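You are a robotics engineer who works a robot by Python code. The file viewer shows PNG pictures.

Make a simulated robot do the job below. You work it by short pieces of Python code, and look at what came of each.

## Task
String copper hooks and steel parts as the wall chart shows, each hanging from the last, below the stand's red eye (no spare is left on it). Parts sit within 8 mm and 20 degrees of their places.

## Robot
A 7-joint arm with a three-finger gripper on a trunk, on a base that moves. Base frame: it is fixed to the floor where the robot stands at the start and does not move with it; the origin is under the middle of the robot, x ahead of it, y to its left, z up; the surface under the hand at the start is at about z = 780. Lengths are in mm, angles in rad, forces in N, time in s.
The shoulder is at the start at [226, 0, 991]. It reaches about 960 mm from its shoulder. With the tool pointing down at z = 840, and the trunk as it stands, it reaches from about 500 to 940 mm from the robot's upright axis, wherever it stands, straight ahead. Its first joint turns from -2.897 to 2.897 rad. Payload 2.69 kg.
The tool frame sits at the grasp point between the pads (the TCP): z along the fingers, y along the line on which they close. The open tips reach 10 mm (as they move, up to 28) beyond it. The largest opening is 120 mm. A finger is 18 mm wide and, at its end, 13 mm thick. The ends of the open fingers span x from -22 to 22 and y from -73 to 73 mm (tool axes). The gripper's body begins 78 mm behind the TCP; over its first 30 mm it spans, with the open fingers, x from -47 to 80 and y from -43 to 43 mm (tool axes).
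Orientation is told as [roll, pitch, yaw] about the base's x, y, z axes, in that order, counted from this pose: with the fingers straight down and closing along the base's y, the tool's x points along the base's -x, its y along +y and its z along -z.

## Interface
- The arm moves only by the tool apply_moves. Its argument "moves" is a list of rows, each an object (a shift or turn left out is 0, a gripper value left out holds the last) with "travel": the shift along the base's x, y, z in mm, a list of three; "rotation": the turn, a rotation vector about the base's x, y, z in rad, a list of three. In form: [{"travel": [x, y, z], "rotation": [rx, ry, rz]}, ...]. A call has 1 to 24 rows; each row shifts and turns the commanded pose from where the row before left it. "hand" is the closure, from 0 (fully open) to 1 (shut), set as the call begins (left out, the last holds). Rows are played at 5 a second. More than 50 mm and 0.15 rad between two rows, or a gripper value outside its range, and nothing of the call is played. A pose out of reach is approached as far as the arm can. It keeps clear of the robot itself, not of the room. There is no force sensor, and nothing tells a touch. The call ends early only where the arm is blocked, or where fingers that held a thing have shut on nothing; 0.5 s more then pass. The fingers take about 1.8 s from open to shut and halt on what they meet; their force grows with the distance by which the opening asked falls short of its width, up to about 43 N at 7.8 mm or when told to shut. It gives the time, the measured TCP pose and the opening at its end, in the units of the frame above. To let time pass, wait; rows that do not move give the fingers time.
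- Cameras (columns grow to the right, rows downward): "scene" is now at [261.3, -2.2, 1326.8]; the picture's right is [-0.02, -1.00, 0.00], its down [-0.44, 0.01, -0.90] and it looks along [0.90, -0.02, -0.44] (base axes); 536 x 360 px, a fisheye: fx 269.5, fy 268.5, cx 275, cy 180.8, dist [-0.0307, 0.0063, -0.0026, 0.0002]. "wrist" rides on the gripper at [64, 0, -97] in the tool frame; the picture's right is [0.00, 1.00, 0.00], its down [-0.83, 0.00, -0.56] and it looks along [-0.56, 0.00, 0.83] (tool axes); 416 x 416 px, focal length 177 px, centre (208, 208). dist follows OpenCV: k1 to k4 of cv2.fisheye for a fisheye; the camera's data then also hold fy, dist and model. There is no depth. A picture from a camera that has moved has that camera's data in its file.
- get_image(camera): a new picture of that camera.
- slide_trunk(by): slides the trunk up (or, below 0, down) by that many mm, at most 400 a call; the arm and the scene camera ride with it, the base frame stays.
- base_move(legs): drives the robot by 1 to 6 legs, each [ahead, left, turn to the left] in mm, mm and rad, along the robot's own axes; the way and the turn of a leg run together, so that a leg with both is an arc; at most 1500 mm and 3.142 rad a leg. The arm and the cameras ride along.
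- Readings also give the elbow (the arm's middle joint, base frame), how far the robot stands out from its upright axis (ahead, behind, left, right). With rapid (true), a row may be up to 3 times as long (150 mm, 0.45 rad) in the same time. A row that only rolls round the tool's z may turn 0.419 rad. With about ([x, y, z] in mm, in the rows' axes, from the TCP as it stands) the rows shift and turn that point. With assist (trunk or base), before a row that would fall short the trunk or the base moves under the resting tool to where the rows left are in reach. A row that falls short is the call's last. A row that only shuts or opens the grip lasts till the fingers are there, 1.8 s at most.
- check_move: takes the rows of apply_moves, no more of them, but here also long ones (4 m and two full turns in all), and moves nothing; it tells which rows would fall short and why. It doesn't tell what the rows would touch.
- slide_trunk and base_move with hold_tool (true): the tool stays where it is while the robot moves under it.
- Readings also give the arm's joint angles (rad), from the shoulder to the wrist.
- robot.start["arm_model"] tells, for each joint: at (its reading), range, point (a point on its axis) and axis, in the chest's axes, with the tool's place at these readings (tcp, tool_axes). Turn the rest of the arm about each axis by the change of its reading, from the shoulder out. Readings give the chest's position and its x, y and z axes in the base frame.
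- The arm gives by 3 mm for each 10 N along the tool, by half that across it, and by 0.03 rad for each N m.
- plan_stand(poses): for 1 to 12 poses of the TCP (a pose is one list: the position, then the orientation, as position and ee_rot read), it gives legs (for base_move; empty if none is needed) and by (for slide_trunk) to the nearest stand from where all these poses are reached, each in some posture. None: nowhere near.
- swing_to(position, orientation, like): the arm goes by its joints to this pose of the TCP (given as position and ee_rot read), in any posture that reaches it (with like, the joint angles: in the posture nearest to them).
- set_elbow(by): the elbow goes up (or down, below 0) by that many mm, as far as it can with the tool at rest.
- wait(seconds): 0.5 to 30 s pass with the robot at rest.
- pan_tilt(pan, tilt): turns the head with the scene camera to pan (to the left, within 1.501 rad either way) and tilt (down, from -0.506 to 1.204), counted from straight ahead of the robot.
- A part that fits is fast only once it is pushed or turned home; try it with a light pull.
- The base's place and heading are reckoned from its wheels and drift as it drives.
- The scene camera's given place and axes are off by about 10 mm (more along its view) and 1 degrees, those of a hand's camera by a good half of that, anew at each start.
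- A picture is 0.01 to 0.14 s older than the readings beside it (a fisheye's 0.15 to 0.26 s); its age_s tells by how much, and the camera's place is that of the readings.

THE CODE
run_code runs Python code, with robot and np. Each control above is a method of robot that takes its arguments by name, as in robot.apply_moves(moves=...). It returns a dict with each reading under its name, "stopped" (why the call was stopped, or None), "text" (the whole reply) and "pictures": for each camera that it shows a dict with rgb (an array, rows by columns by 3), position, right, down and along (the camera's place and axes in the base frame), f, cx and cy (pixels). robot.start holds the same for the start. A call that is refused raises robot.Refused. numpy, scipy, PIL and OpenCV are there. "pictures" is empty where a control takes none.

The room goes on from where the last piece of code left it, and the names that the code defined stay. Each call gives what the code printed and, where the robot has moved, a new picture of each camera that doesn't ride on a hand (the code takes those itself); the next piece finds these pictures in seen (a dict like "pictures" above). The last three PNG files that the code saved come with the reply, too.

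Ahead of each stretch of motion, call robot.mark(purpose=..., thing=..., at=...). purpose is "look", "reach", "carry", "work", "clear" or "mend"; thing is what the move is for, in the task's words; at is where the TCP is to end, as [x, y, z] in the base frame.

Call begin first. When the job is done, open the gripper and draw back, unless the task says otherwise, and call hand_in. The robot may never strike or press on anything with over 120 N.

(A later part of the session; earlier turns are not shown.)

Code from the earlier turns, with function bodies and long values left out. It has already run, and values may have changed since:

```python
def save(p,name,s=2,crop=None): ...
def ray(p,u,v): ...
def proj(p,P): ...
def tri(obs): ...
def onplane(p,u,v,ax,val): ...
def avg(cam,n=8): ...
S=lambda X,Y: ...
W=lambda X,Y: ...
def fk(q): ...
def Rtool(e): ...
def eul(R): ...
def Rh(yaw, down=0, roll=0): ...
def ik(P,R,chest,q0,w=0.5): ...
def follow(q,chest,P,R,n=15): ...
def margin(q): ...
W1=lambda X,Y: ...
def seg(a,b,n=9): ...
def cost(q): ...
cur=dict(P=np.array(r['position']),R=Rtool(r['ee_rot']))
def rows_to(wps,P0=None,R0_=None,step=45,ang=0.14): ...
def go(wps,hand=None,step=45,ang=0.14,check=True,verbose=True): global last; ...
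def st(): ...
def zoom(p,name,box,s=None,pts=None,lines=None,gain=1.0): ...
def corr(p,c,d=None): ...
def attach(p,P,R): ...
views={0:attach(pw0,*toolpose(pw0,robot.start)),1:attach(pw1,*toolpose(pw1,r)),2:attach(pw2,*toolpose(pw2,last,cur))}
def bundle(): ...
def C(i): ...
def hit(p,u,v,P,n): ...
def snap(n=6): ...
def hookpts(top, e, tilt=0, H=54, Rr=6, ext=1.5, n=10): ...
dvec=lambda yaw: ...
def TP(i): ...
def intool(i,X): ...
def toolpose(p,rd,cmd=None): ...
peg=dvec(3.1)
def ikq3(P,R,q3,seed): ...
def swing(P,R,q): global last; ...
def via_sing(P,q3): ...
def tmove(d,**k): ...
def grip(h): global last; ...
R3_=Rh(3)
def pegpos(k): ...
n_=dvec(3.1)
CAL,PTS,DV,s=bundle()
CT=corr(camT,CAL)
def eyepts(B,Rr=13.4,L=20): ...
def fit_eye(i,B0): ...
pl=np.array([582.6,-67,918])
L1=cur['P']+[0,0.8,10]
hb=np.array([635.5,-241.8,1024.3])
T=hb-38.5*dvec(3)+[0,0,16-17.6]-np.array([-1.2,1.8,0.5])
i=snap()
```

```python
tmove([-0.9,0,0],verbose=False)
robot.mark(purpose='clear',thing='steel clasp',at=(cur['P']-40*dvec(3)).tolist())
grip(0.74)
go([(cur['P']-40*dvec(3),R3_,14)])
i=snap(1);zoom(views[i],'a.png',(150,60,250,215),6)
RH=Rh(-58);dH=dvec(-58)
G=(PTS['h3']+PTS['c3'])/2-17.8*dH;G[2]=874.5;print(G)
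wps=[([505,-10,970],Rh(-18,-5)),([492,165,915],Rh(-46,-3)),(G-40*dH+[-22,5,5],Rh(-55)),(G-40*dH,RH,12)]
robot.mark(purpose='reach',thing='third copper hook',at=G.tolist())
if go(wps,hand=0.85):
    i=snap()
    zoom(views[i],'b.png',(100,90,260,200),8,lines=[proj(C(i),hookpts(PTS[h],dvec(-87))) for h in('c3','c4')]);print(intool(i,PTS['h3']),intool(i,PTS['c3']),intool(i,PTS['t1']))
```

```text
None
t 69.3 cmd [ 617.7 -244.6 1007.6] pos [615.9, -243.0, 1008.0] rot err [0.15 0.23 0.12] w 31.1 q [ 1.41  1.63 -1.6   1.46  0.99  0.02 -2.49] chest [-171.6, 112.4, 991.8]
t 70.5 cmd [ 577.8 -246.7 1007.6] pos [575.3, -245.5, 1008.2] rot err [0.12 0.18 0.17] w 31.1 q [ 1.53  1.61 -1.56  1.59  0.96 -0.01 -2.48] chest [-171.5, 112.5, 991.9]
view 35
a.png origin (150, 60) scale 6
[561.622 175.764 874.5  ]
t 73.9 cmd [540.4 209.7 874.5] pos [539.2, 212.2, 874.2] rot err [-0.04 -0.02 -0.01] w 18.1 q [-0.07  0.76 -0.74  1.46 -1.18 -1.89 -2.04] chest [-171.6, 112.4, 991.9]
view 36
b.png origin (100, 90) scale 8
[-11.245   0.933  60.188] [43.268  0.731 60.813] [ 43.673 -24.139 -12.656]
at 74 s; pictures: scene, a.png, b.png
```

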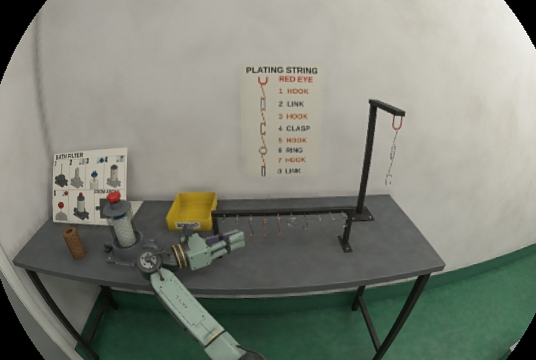

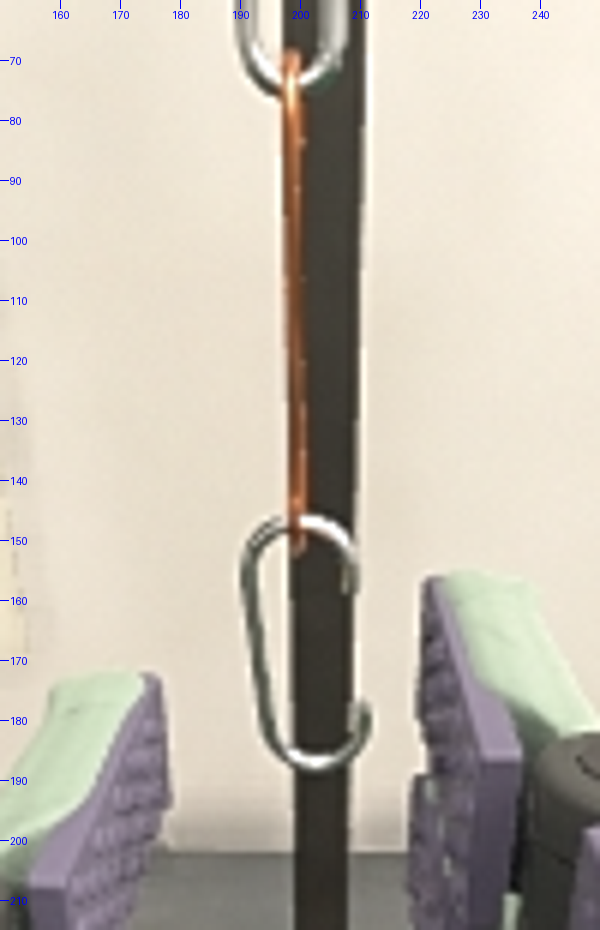

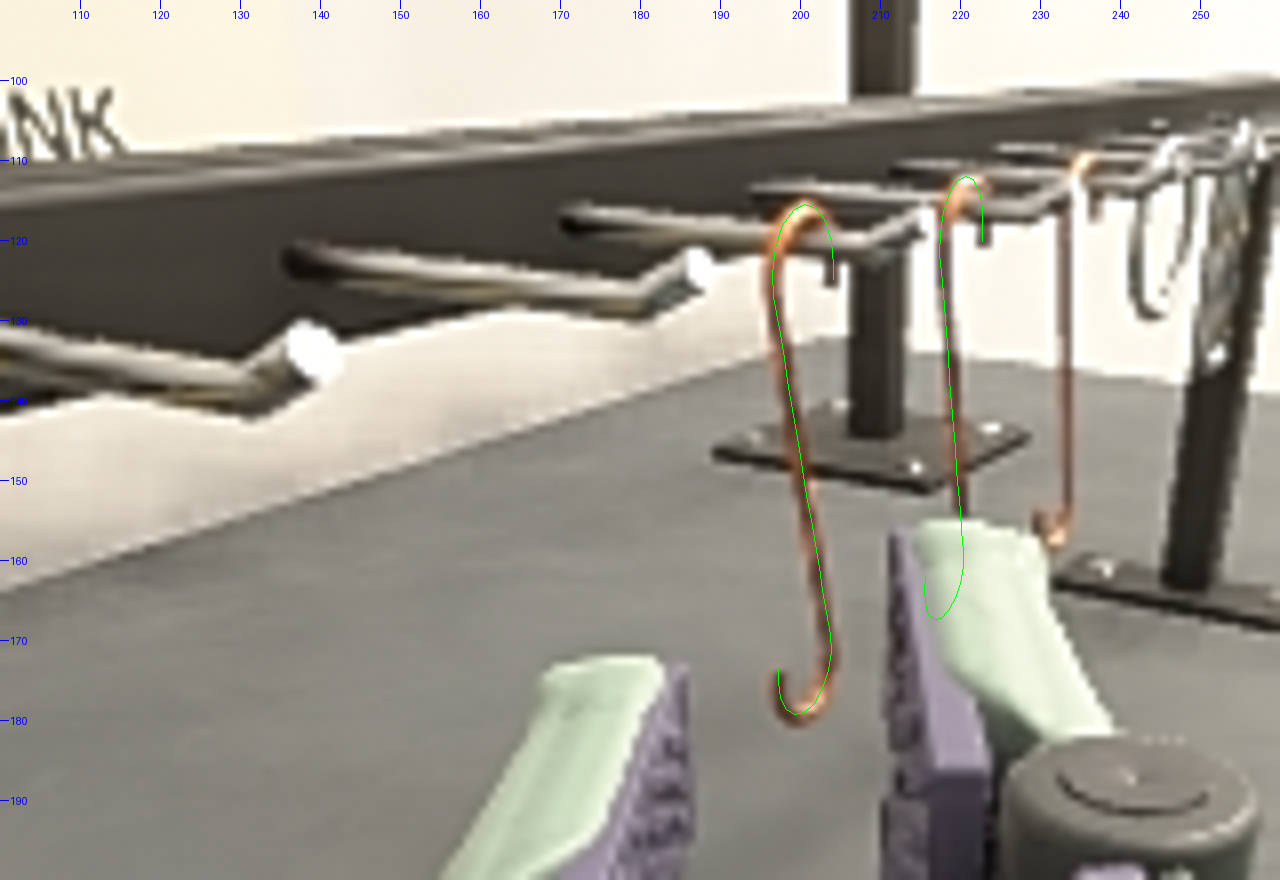

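```python
tmove([0,0.5,42.2],step=12)
i=snap()
zoom(views[i],'a.png',(160,110,250,215),9,lines=[proj(C(i),hookpts(PTS[h],dvec(-87))) for h in('c4','c3')]);print(intool(i,PTS['h3']),intool(i,PTS['c3']))
```

```text
t 75.1 cmd [562.4 173.6 874.5] pos [560.5, 175.2, 875.2] rot err [-0.1  -0.02  0.39] w 18.1 q [-0.04  0.74 -0.66  1.46 -1.2  -1.78 -2.05] chest [-171.6, 112.5, 991.0]
view 37
a.png origin (160, 110) scale 9
[-11.666   0.207  16.923] [42.848  0.046 17.547]
at 75 s; pictures: scene, a.png
```

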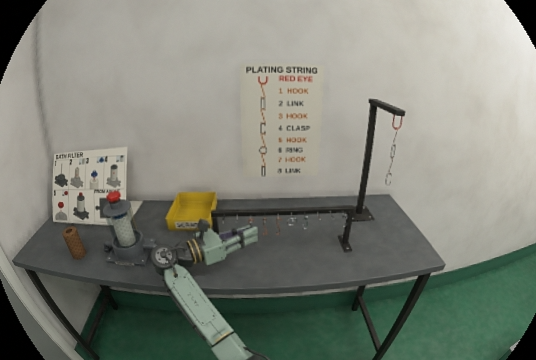

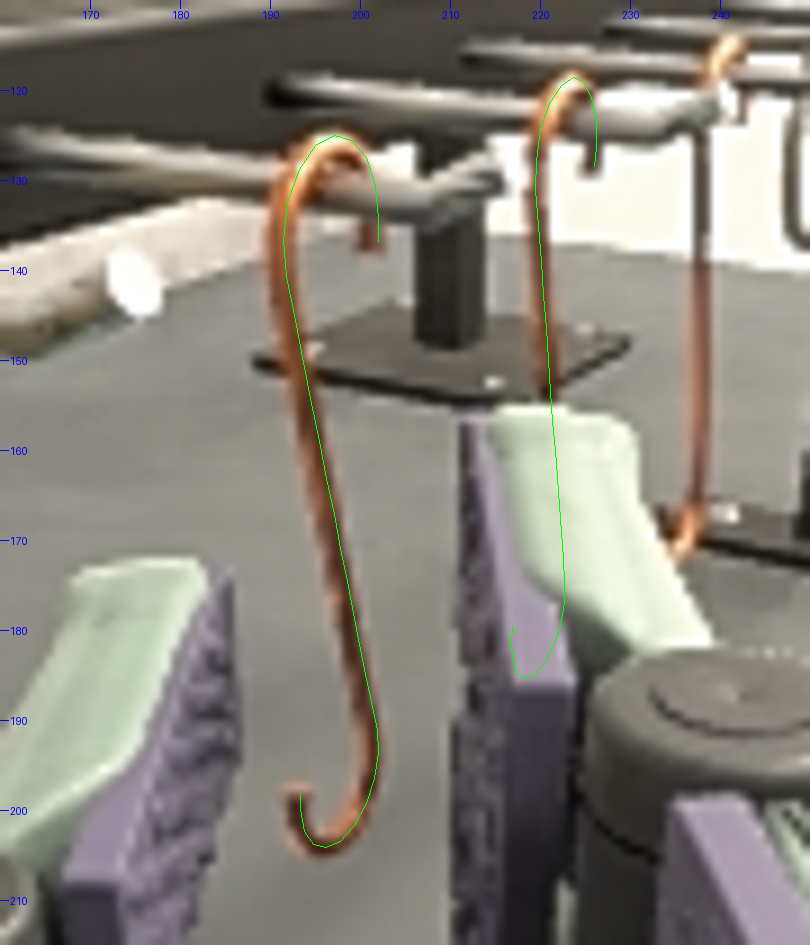

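```python
tmove([-1.0,-0.3,0],hand=1.0)
i=snap()
zoom(views[i],'a.png',(160,110,250,215),9);print(intool(i,PTS['h3']),intool(i,PTS['c3']))
cb=hit(C(35),202.7,187,PTS['eye'],n_);ct=hit(C(35),199.5,147,PTS['eye'],n_);print(cb,ct)
```

```text
t 75.9 cmd [562.6 173.8 873.5] pos [560.5, 175.2, 875.2] rot err [-0.1  -0.01  0.34] w 1.9 q [-0.04  0.74 -0.66  1.46 -1.2  -1.78 -2.05] chest [-171.6, 112.4, 991.0]
view 38
a.png origin (160, 110) scale 9
[-11.503   0.211  16.922] [43.01   0.055 17.547]
[ 635.622 -245.022  989.299] [ 635.475 -242.303 1027.442]
at 76 s; pictures: scene, a.png
```

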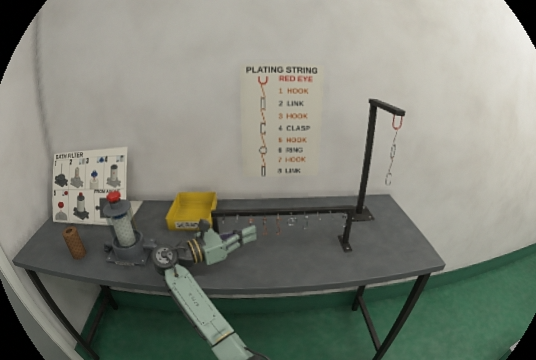

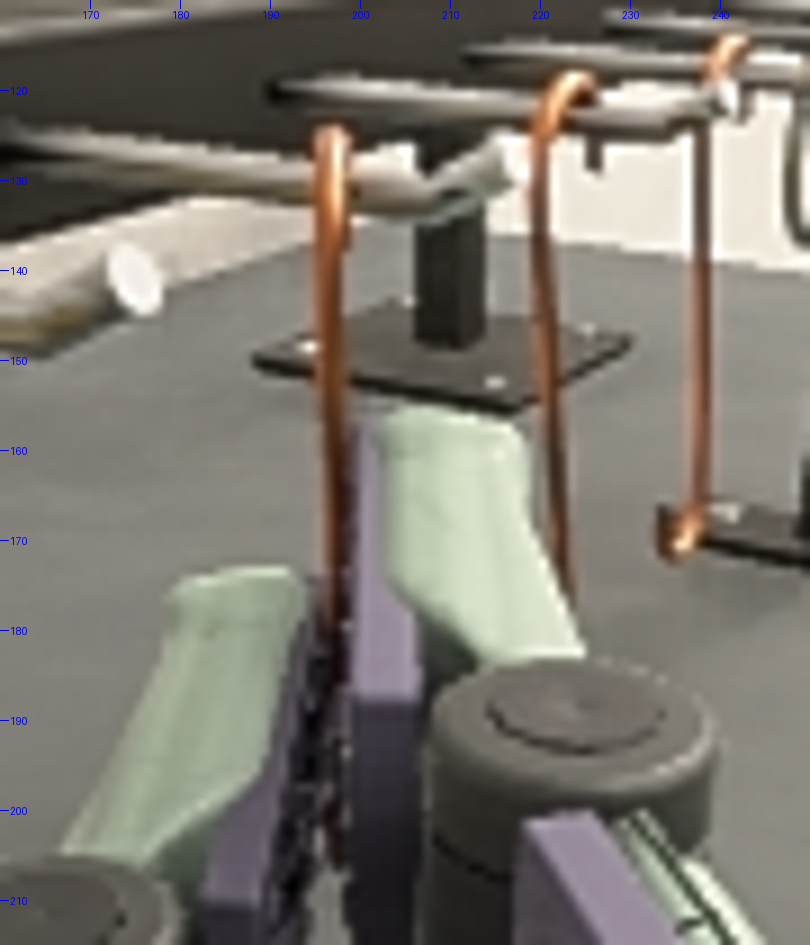

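```python
robot.mark(purpose='carry',thing='third copper hook',at=[618,-245,949])
L1=cur['P']+[0,0.5,9]
cb=np.array([635.6,-244.6,989])
T=cb-36*dvec(3)+[0,0,-28.5]-np.array([-1.5,1.8,0])
if go([(L1,RH,4.6),(L1-22*peg,RH,8),(L1-45*peg+[0,0,4],RH,25),([497,120,925],Rh(-43,-3)),([520,-60,955],Rh(-14)),(T-35*dvec(3),R3_),(T,R3_,9)]):
    i=snap();zoom(views[i],'b.png',(160,60,240,170),10,pts=proj(C(i),[cb]));print(intool(i,cb))
```

```text
t 81.1 cmd [ 601.1 -248.3  960.5] pos [600.6, -244.7, 961.8] rot err [-0.03 -0.03 -0.16] w 1.9 q [ 1.46  1.49 -1.57  1.51  1.11  0.   -2.76] chest [-172.0, 112.6, 991.4]
view 39
b.png origin (160, 60) scale 10
[27.971  1.07  34.497]
at 81 s; pictures: scene, b.png
```

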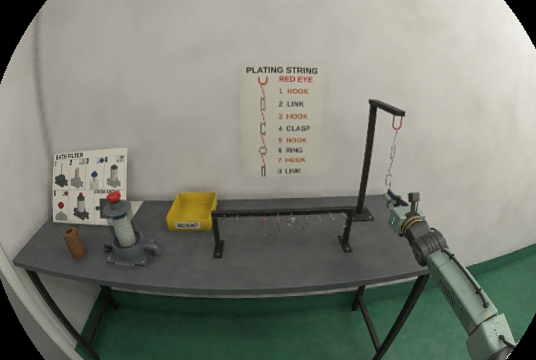

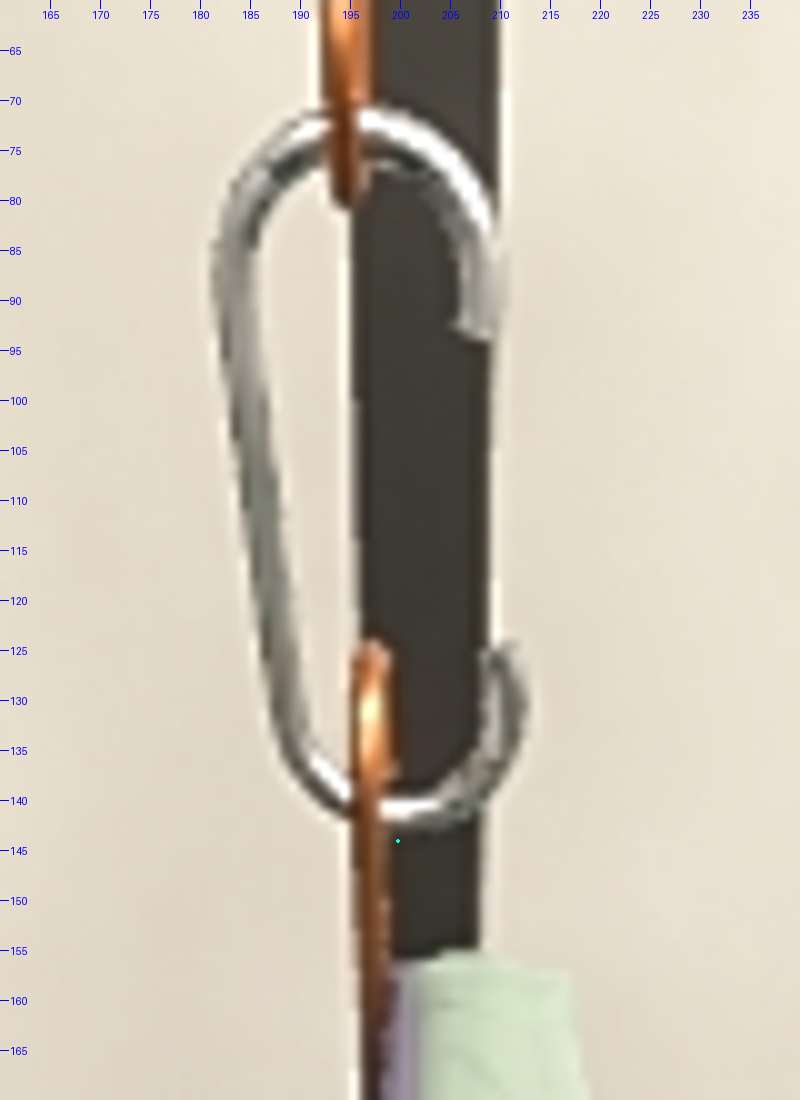

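```python
for z in (32,35): print(z,onplane(CT,195.3,73.2,2,z)-onplane(CT,200.3,141.4,2,z),onplane(CT,200.3,141.4,2,z))
go([(cur['P']+cur['R']@[1.8,0.7,4],R3_),(cur['P']+cur['R']@[1.8,0.7,16.2],R3_)],step=4.5)
i=snap();zoom(views[i],'b.png',(160,55,240,170),9,pts=proj(C(i),[cb]));print(intool(i,cb))
```

```text
32 [37.663 -2.664  0.   ] [30.374  1.503 32.   ]
35 [38.546 -2.727  0.   ] [29.681  1.4   35.   ]
t 82.4 cmd [ 617.4 -248.1  962.3] pos [615.6, -244.7, 962.6] rot err [ 0.01  0.01 -0.16] w 1.9 q [ 1.41  1.52 -1.59  1.45  1.11  0.02 -2.74] chest [-172.0, 112.6, 991.4]
view 40
b.png origin (160, 55) scale 9
[26.666  0.069 18.983]
at 82 s; pictures: scene, b.png
```

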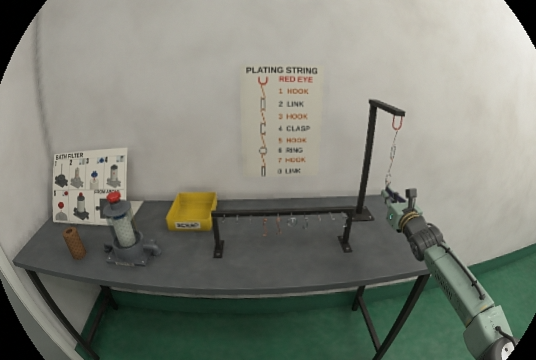

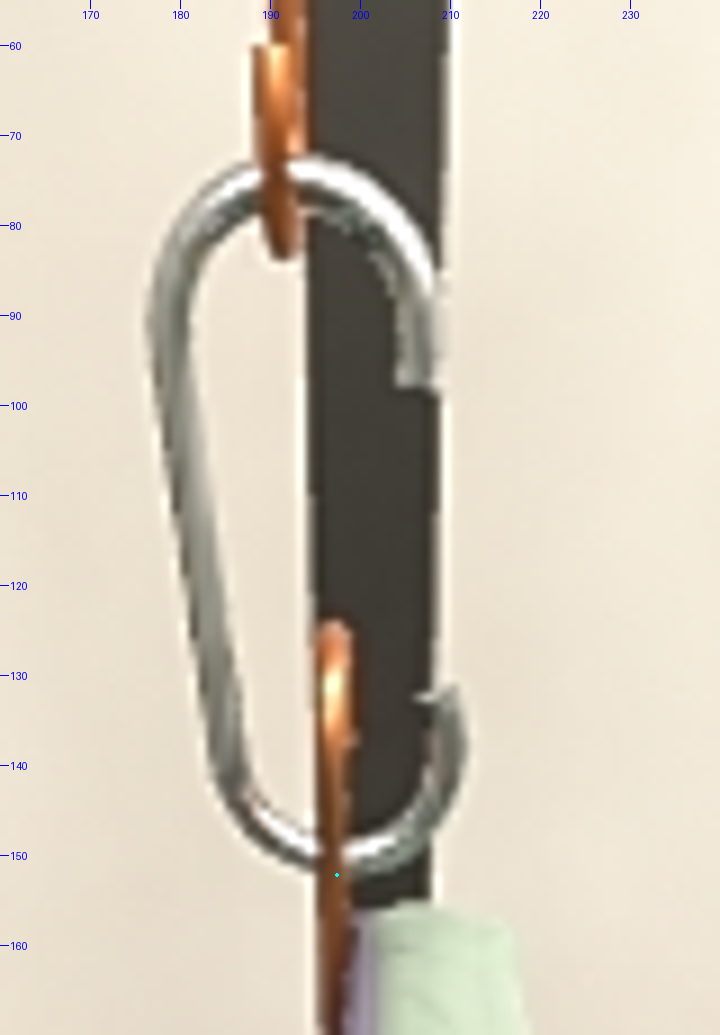

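```python
for z in (17,20): print(z,onplane(CT,192.3,75.2,2,z)-onplane(CT,197.7,150.4,2,z),onplane(CT,197.7,150.4,2,z))
tmove([-12.8,-0.3,0.3],step=4)
i=snap();zoom(views[i],'b.png',(170,95,230,160),14)
```

```text
17 [37.87  -2.236  0.   ] [28.372  0.354 17.   ]
20 [38.876 -2.295  0.   ] [27.534  0.207 20.   ]
t 83.6 cmd [ 617.6 -247.8  949.5] pos [616.9, -243.8, 950.9] rot err [-0.04 -0.27  0.01] w 1.9 q [ 1.41  1.49 -1.59  1.44  1.09  0.04 -2.74] chest [-172.2, 112.7, 991.5]
view 41
b.png origin (170, 95) scale 14
at 84 s; pictures: scene, b.png
```

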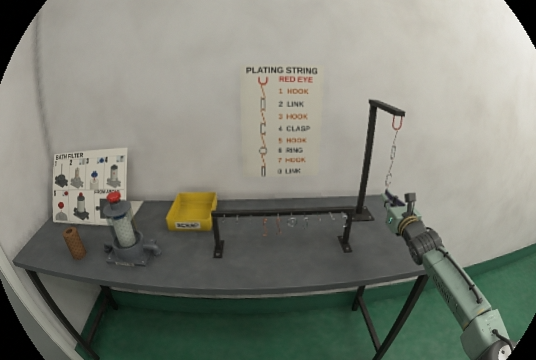

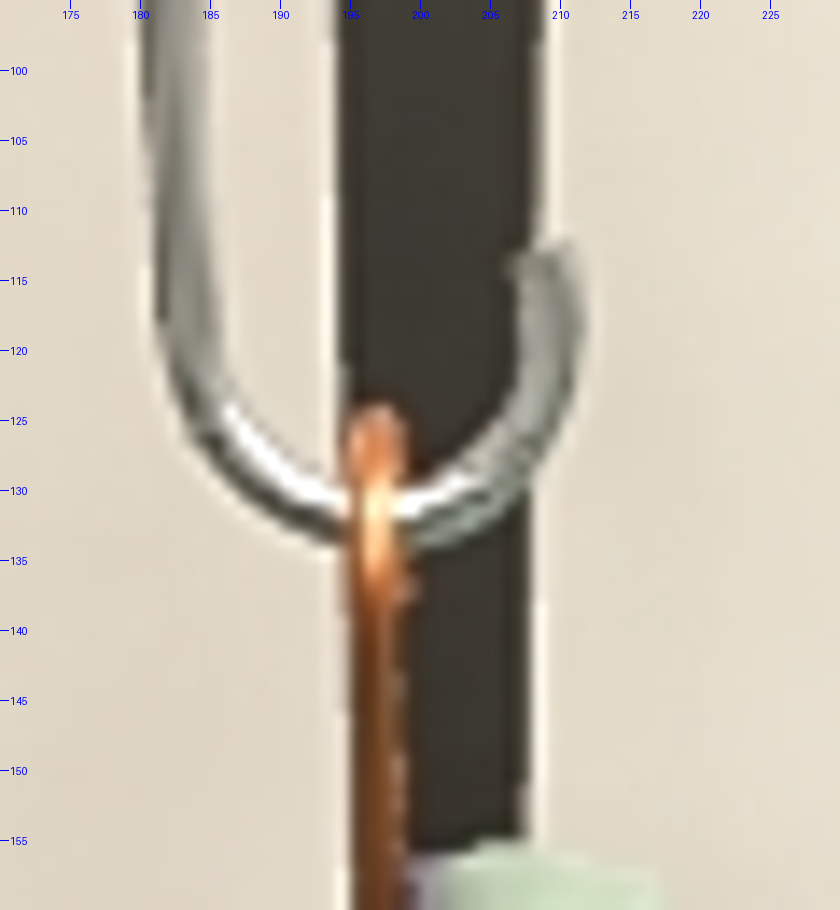

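```python
tmove([-0.9,0,0],verbose=False)
robot.mark(purpose='clear',thing='third copper hook',at=(cur['P']-40*dvec(3)).tolist())
grip(0.725)
go([(cur['P']-45*dvec(3),R3_,15)])
i=snap(1);zoom(views[i],'a.png',(150,30,250,215),5)
rp=[hit(C(12),u,v,pl,n_) for u,v in((75,128.3),(84,157.3),(64.5,139),(94.3,148))];print(np.array(rp))
rc=(rp[0]+rp[1])/2;print(rc)
PG=rc-45*dvec(3)-np.array([-1.2,1.5,-0.5])
robot.mark(purpose='reach',thing='steel ring',at=(PG+24*dvec(3)).tolist())
if go([([515,-165,935],R3_),([505,10,910],R3_),(PG-15*dvec(3),R3_,20),(PG,R3_,8)]):
    i=snap();zoom(views[i],'b.png',(130,130,260,220),10)
```

```text
None
t 85.1 cmd [ 617.6 -247.8  948.6] pos [615.2, -246.7, 947.8] rot err [-0.05  0.09  0.01] w 32.7 q [ 1.41  1.5  -1.61  1.44  1.1   0.05 -2.73] chest [-172.0, 112.6, 991.4]
t 86.3 cmd [ 572.7 -250.2  948.6] pos [572.1, -248.0, 948.8] rot err [-0.    0.1   0.07] w 32.7 q [ 1.54  1.46 -1.57  1.59  1.05 -0.   -2.73] chest [-172.0, 112.6, 991.4]
view 42
a.png origin (150, 30) scale 5
[[576.535  44.991 918.347]
 [576.458  46.4   893.116]
 [575.847  57.697 909.301]
 [577.133  33.938 901.924]]
[576.497  45.695 905.731]
t 89.0 cmd [532.8  41.8 906.2] pos [531.3, 43.6, 905.1] rot err [-0.03  0.1  -0.04] w 32.7 q [ 1.33  0.73 -1.38  2.21  0.08 -0.77 -2.48] chest [-172.0, 112.6, 991.2]
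view 43
b.png origin (130, 130) scale 10
at 89 s; pictures: scene, a.png, b.png
```

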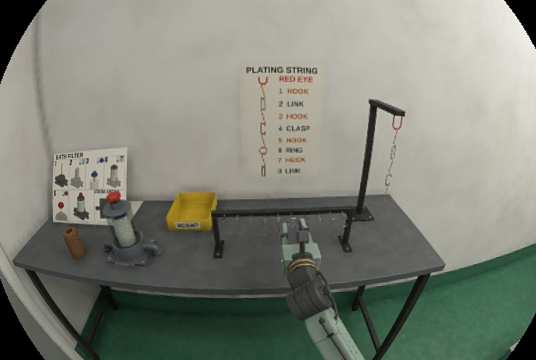

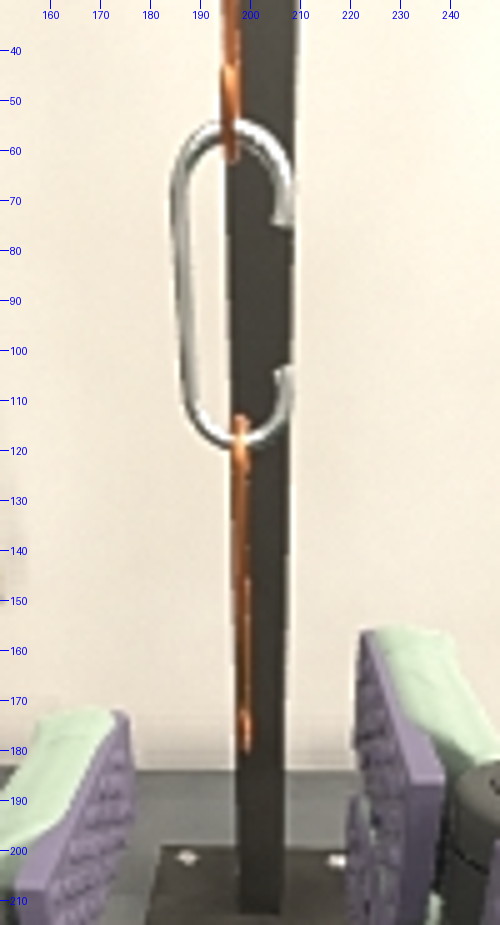

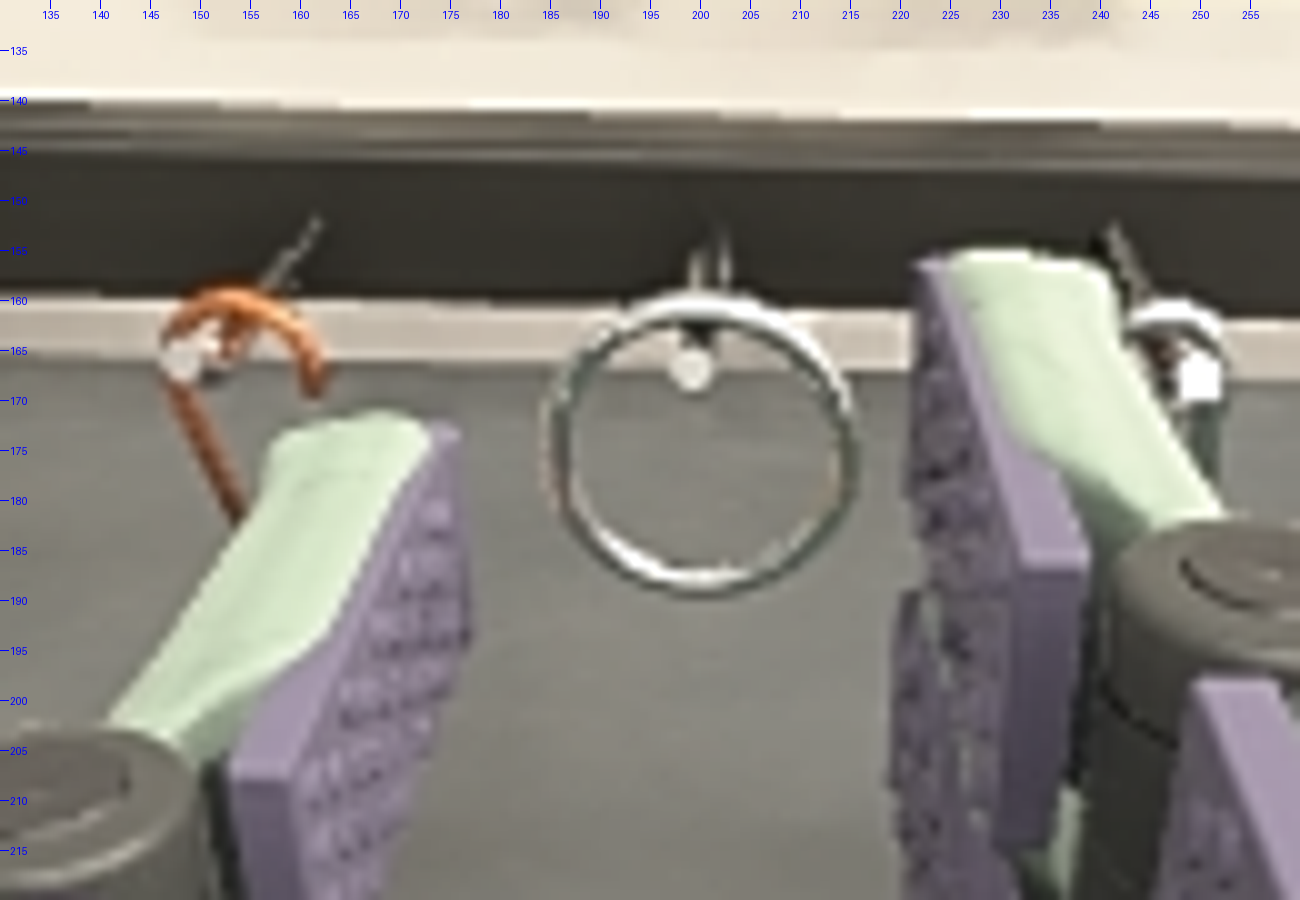

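```python
rp=np.array([intool(43,hit(C(43),u,v,pl,n_)) for u,v in((200,160.7),(200.3,188.6),(185.5,175),(214.3,175),(162.6,168))]);print(rp)
d=np.array([(rp[0,0]+rp[1,0])/2,(rp[2,1]+rp[3,1])/2,rp[0,2]-20.5]);print(d)
go([(cur['P']+cur['R']@(d-[0,0,18]),R3_),(cur['P']+cur['R']@d,R3_)],step=6)
i=snap();zoom(views[i],'b.png',(130,140,270,230),10);print(intool(i,pl))
```

```text
[[ 12.517   0.748  44.477]
 [-12.706   0.847  44.518]
 [ -0.027 -11.59   44.478]
 [  0.372  12.763  44.516]
 [  5.848 -30.164  44.439]]
[-0.095  0.587 23.977]
t 90.6 cmd [556.7  42.5 906.1] pos [554.8, 44.7, 907.3] rot err [-0.06  0.08  0.19] w 32.7 q [ 1.26  0.76 -1.33  2.14  0.07 -0.74 -2.46] chest [-172.0, 112.6, 991.2]
view 44
b.png origin (130, 140) scale 10
[ 11.246 113.053  21.051]
at 91 s; pictures: scene, b.png
```

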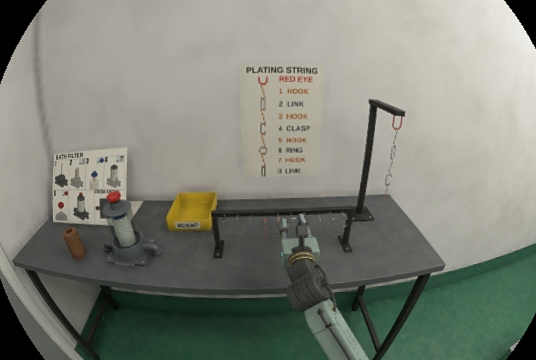

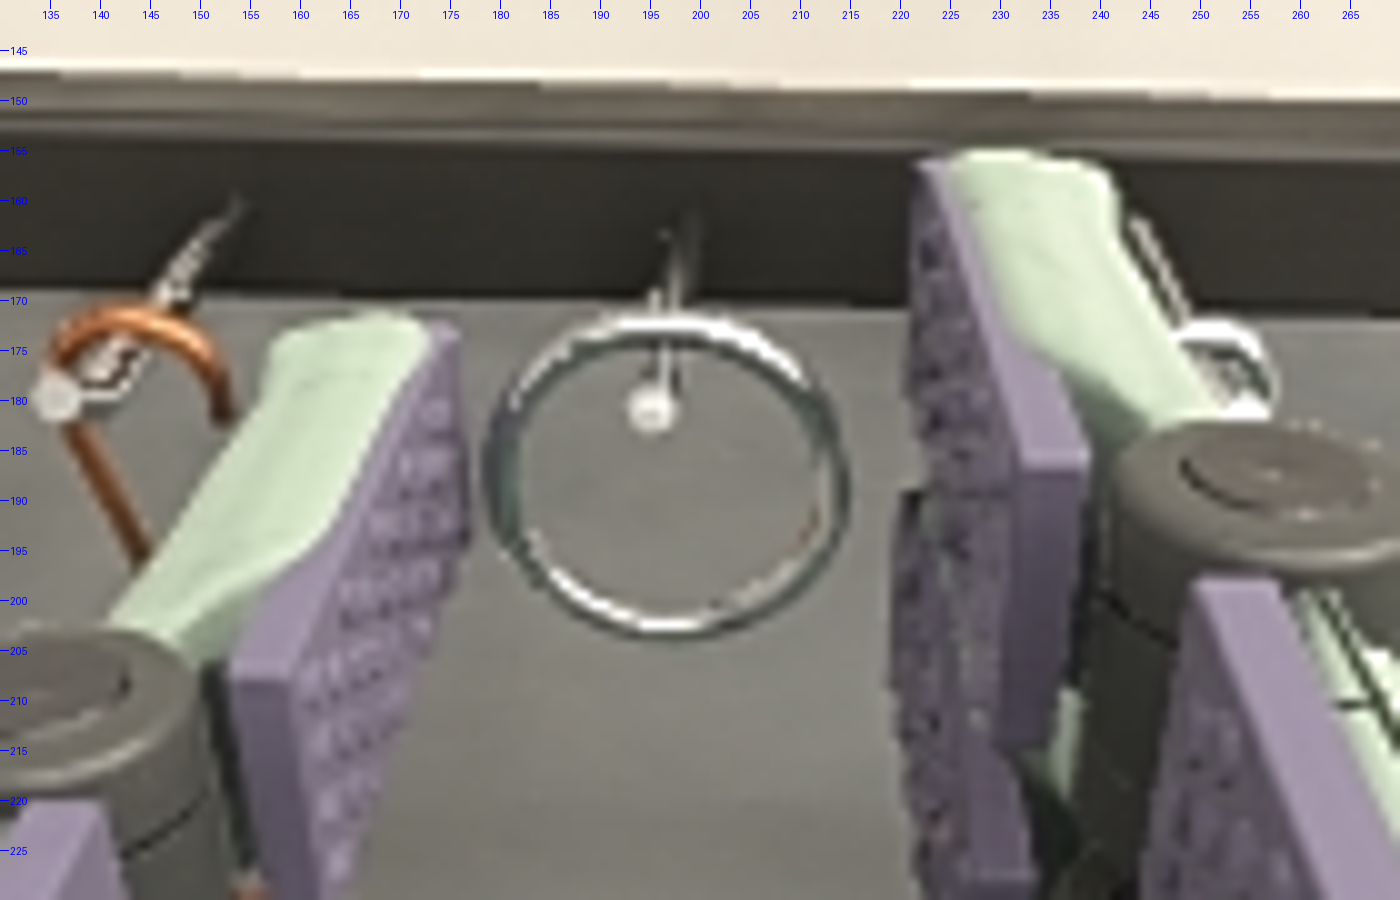

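```python
print(onplane(CT,196.5,173,2,21),onplane(CT,197,202.9,2,21))
tmove([-0.7,-0.6,1.0],hand=0.81)
i=snap();zoom(views[i],'b.png',(150,145,250,225),12);print(intool(i,pl))
```

```text
[11.623 -0.896 21.   ] [-13.014  -0.938  21.   ]
t 91.5 cmd [557.7  43.2 905.4] pos [556.4, 46.9, 905.3] rot err [-0.05  0.09  0.19] w 26.2 q [ 1.25  0.76 -1.33  2.13  0.07 -0.74 -2.46] chest [-172.0, 112.6, 991.2]
view 45
b.png origin (150, 145) scale 12
[ 12.135 113.938  19.399]
at 92 s; pictures: scene, b.png
```

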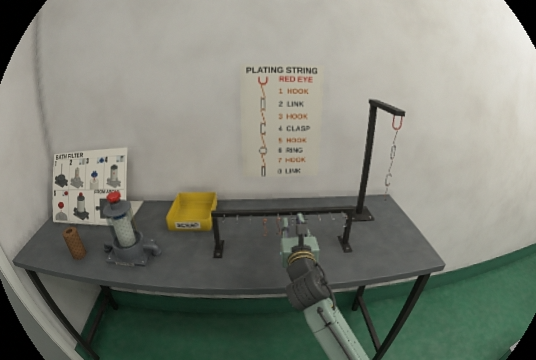

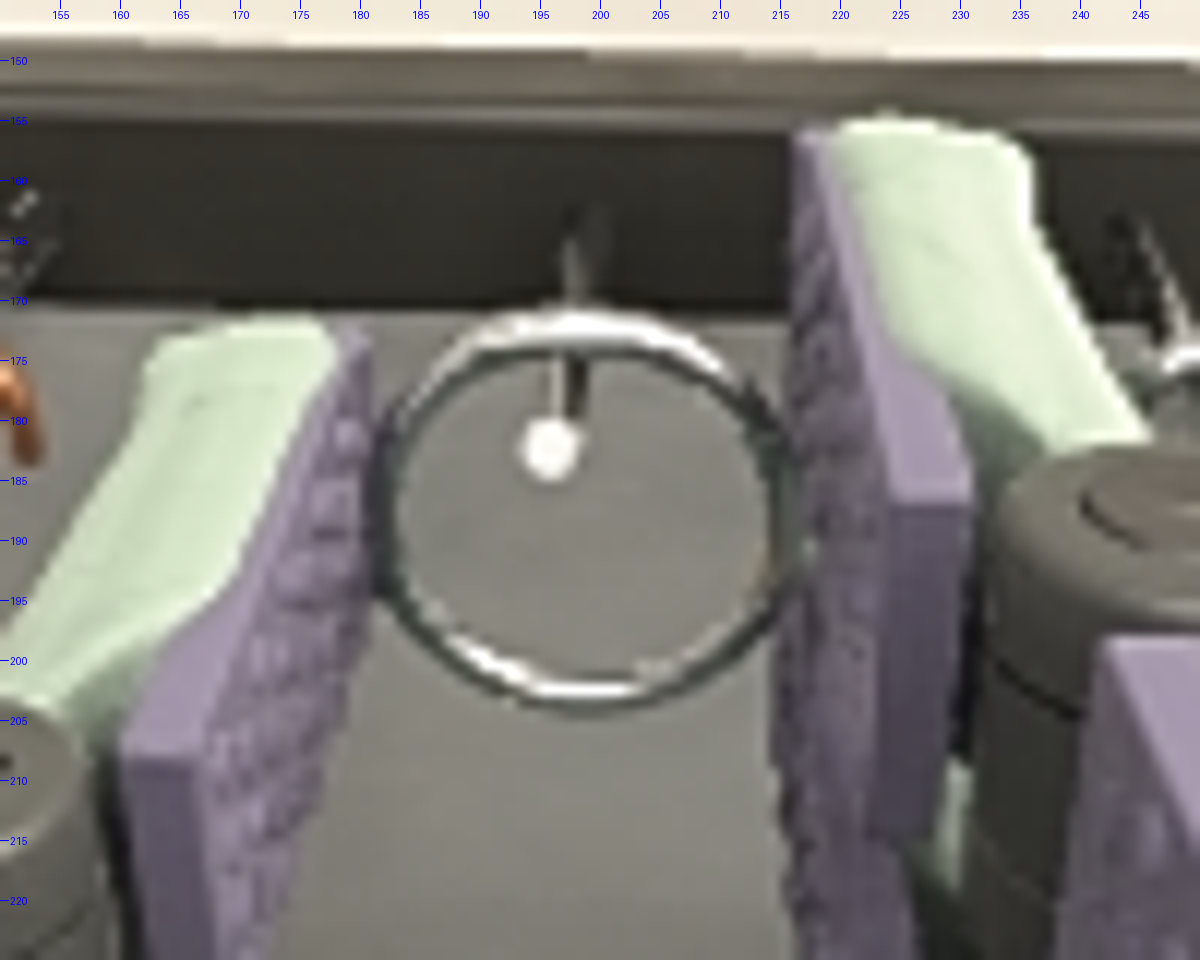

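```python
hb=hit(C(42),198.8,179.3,PTS['eye'],n_);print(hb)
robot.mark(purpose='carry',thing='steel ring',at=[616,-244,928])
L1=cur['P']+[0,0.5,10]
T=hb-38*dvec(3)+[0,0,3.7]-np.array([-1.3,2.5,0.5])
if go([(L1,R3_,5),(L1-22*peg,R3_,8),(L1-45*peg+[0,0,4],R3_,25),([520,-130,935],R3_),(T-35*dvec(3),R3_),(T,R3_,9)]):
    i=snap();zoom(views[i],'b.png',(160,80,240,220),7,pts=proj(C(i),[hb,hb-6*n_+[0,0,8.3]]));print(intool(i,hb))
```

```text
[ 635.556 -243.807  936.527]
t 95.6 cmd [ 598.9 -248.3  939.7] pos [599.0, -244.4, 941.3] rot err [-0.07  0.07  0.13] w 26.2 q [ 1.46  1.46 -1.58  1.5   0.78  0.02 -2.46] chest [-172.0, 112.6, 991.4]
view 46
b.png origin (160, 80) scale 7
[-4.951  1.001 36.838]
at 96 s; pictures: scene, b.png
```

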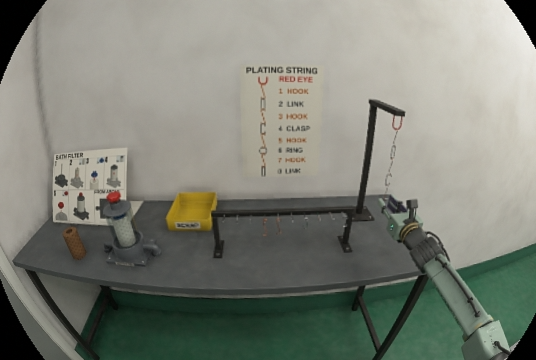

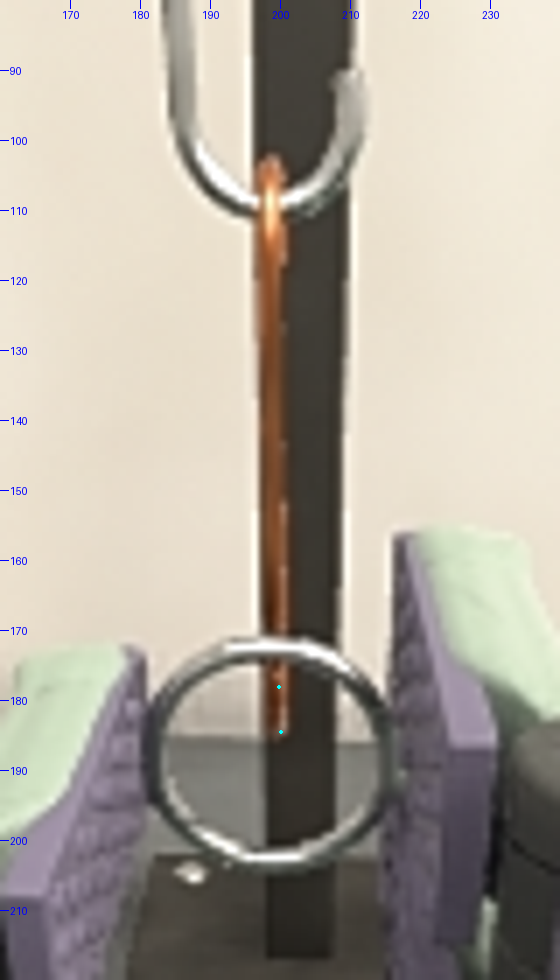

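```python
tmove([-0.5,0.2,17.2],step=4.4)
i=snap();zoom(views[i],'b.png',(160,80,240,220),7,pts=proj(C(i),[hb,hb-6*n_+[0,0,8.3]]));print(intool(i,hb))
```

```text
t 96.7 cmd [ 616.1 -247.6  939.2] pos [616.5, -244.0, 939.4] rot err [-0.03  0.1   0.13] w 26.2 q [ 1.41  1.46 -1.58  1.44  0.77  0.03 -2.45] chest [-171.9, 112.6, 991.4]
view 47
b.png origin (160, 80) scale 7
[-3.044  0.934 19.292]
at 97 s; pictures: scene, b.png
```

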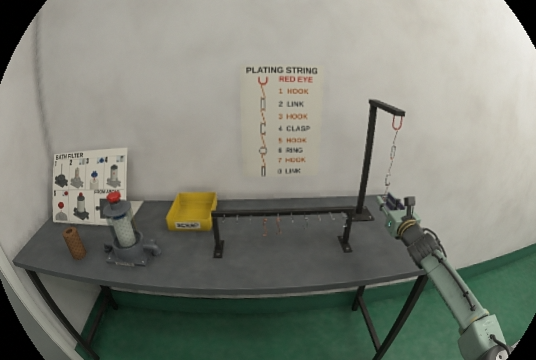

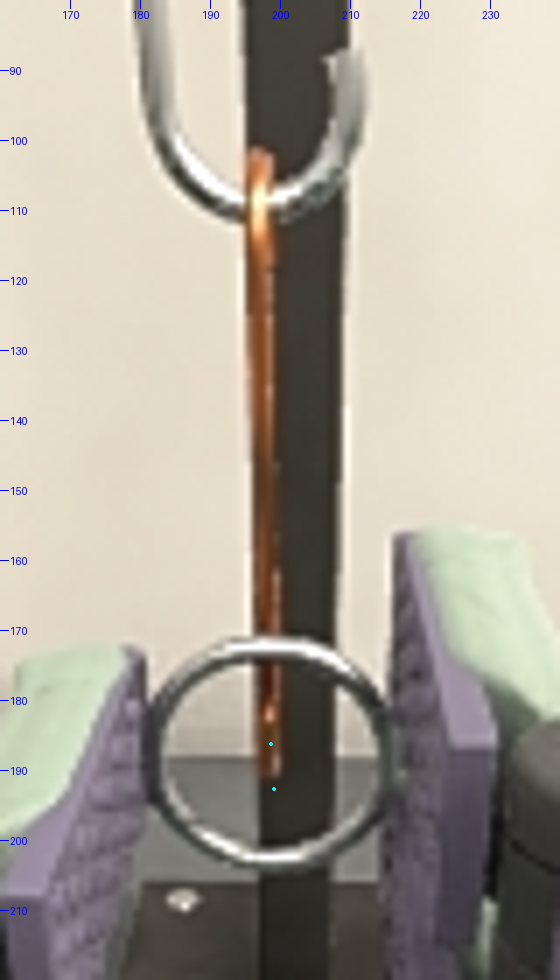

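```python
print(onplane(CT,198.5,109.2,2,36.8),onplane(CT,199.3,184.7,2,36.8));a=onplane(CT,197,109.5,2,19.3);b=onplane(CT,198.3,190,2,19.3);print(a,b)
tmove([-(12.2-2.3-b[0]),0,0],step=4)
i=snap();zoom(views[i],'b.png',(170,145,230,210),14)
```

```text
[49.537  0.273 36.8  ] [-5.123  0.319 36.8  ]
[50.74   0.158 19.3  ] [-0.836  0.287 19.3  ]
t 97.4 cmd [ 616.1 -247.6  928.5] pos [615.7, -244.6, 929.4] rot err [-0.15 -0.04  0.01] w 26.2 q [ 1.41  1.44 -1.58  1.44  0.76  0.04 -2.46] chest [-172.0, 112.6, 991.4]
view 48
b.png origin (170, 145) scale 14
at 97 s; pictures: scene, b.png
```

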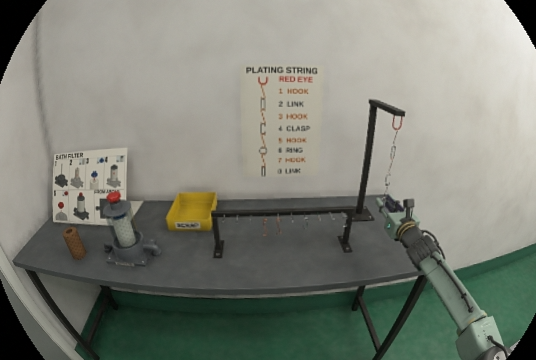

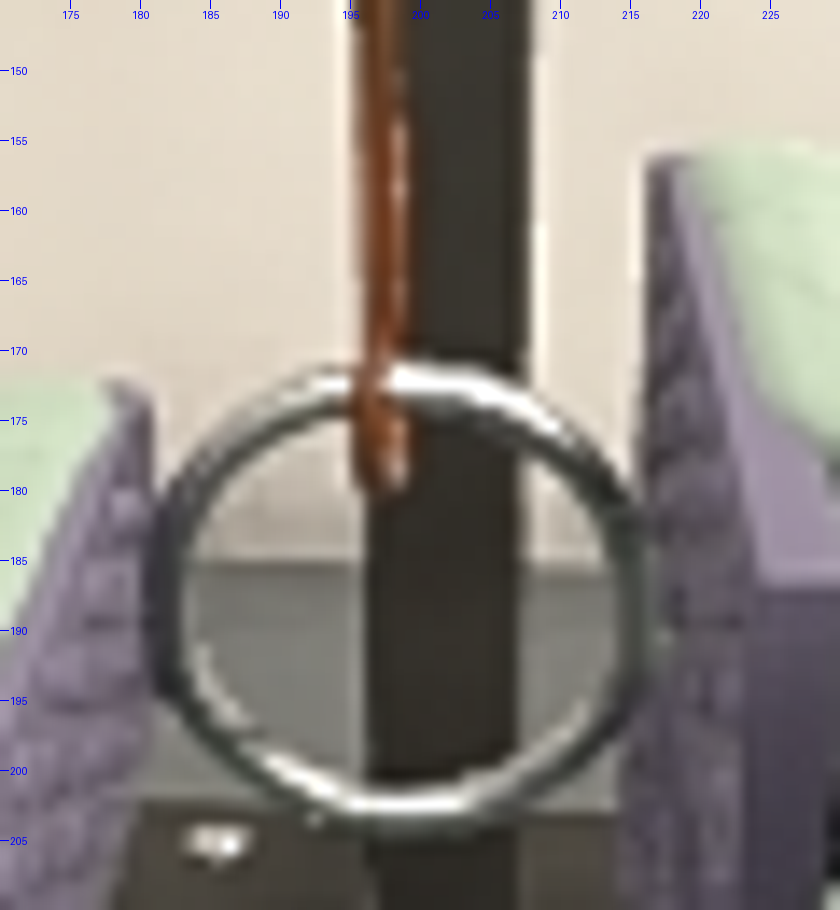

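```python
tmove([-2.0,-0.5,-0.5])
i=snap();zoom(views[i],'b.png',(170,145,230,210),14)
```

```text
t 98.1 cmd [ 615.6 -247.1  926.5] pos [614.1, -245.5, 929.3] rot err [-0.06 -0.27  0.13] w 26.2 q [ 1.41  1.43 -1.58  1.44  0.75  0.04 -2.46] chest [-172.3, 112.7, 991.5]
view 49
b.png origin (170, 145) scale 14
at 98 s; pictures: scene, b.png
```

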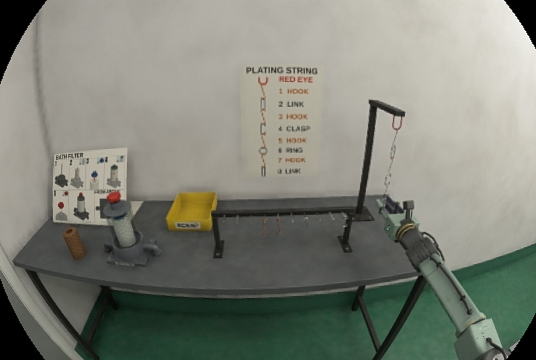

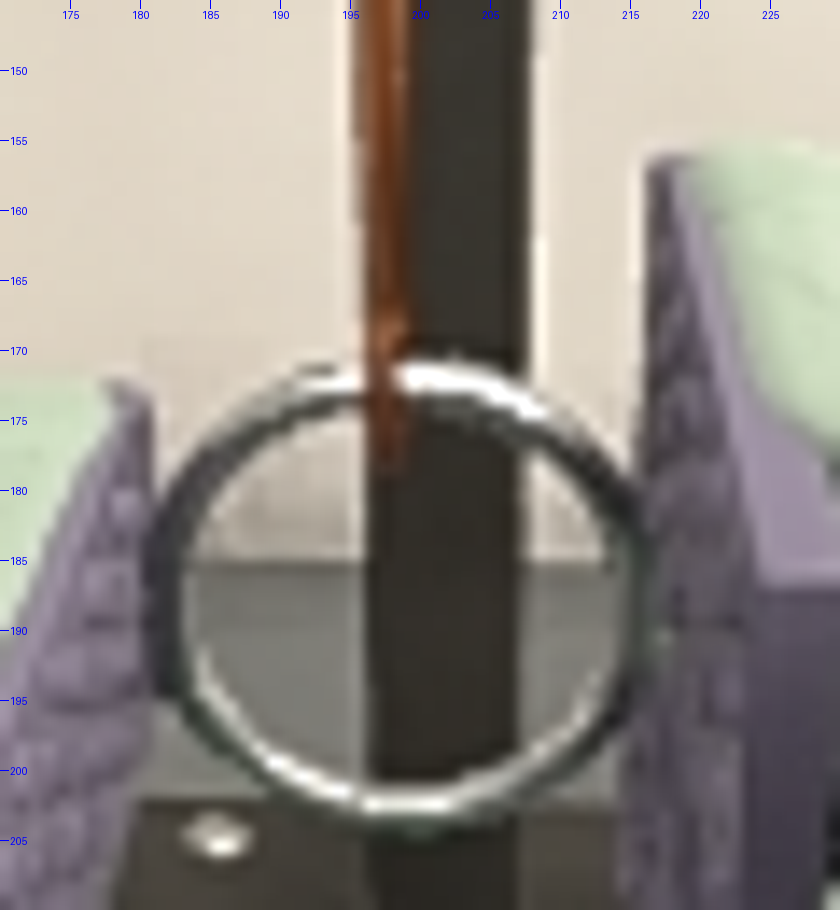

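```python
robot.mark(purpose='clear',thing='steel ring',at=(cur['P']-45*dvec(3)).tolist())
grip(0.67)
go([(cur['P']-45*dvec(3),R3_,15)])
i=snap(1);iring=i;zoom(views[i],'a.png',(150,60,250,215),6)
RH=Rh(-53);dH=dvec(-53)
G=(PTS['h4']+PTS['c4'])/2-17.8*dH;G[2]=874.0;print(G)
wps=[([515,-160,925],Rh(-4)),([495,0,915],Rh(-24)),([492,135,900],Rh(-43)),(G-40*dH+[-22,5,5],Rh(-51)),(G-40*dH,RH,12)]
robot.mark(purpose='reach',thing='fourth copper hook',at=G.tolist())
if go(wps,hand=0.84):
    i=snap()
    zoom(views[i],'b.png',(100,90,260,200),8,lines=[proj(C(i),hookpts(PTS[h],dvec(-87))) for h in('c4',)]);print(intool(i,PTS['h4']),intool(i,PTS['c4']),intool(i,PTS['t1']));save(views[i],'w.png',2)
```

```text
None
t 98.8 cmd [ 615.6 -247.1  926.5] pos [614.8, -245.6, 926.2] rot err [-0.05 -0.27  0.24] w 39.3 q [ 1.41  1.43 -1.58  1.44  0.75  0.04 -2.46] chest [-171.9, 112.6, 991.4]
t 100.2 cmd [ 570.6 -249.5  926.5] pos [568.7, -248.0, 927.3] rot err [-0.07 -0.44  0.07] w 39.3 q [ 1.55  1.41 -1.58  1.59  0.72  0.02 -2.45] chest [-172.0, 112.6, 991.4]
view 50
a.png origin (150, 60) scale 6
[562.276 137.328 874.   ]
t 103.6 cmd [538.2 169.3 874. ] pos [536.9, 170.8, 872.8] rot err [-0.21 -0.05 -0.25] w 19.2 q [ 0.12  0.69 -0.86  1.64 -1.12 -1.81 -2.08] chest [-171.8, 112.2, 992.6]
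view 51
b.png origin (100, 90) scale 8
[-9.746  0.852 59.294] [44.388 -0.096 58.666] [ 45.193 -51.392 -43.063]
at 104 s; pictures: scene, a.png, b.png, w.png
```

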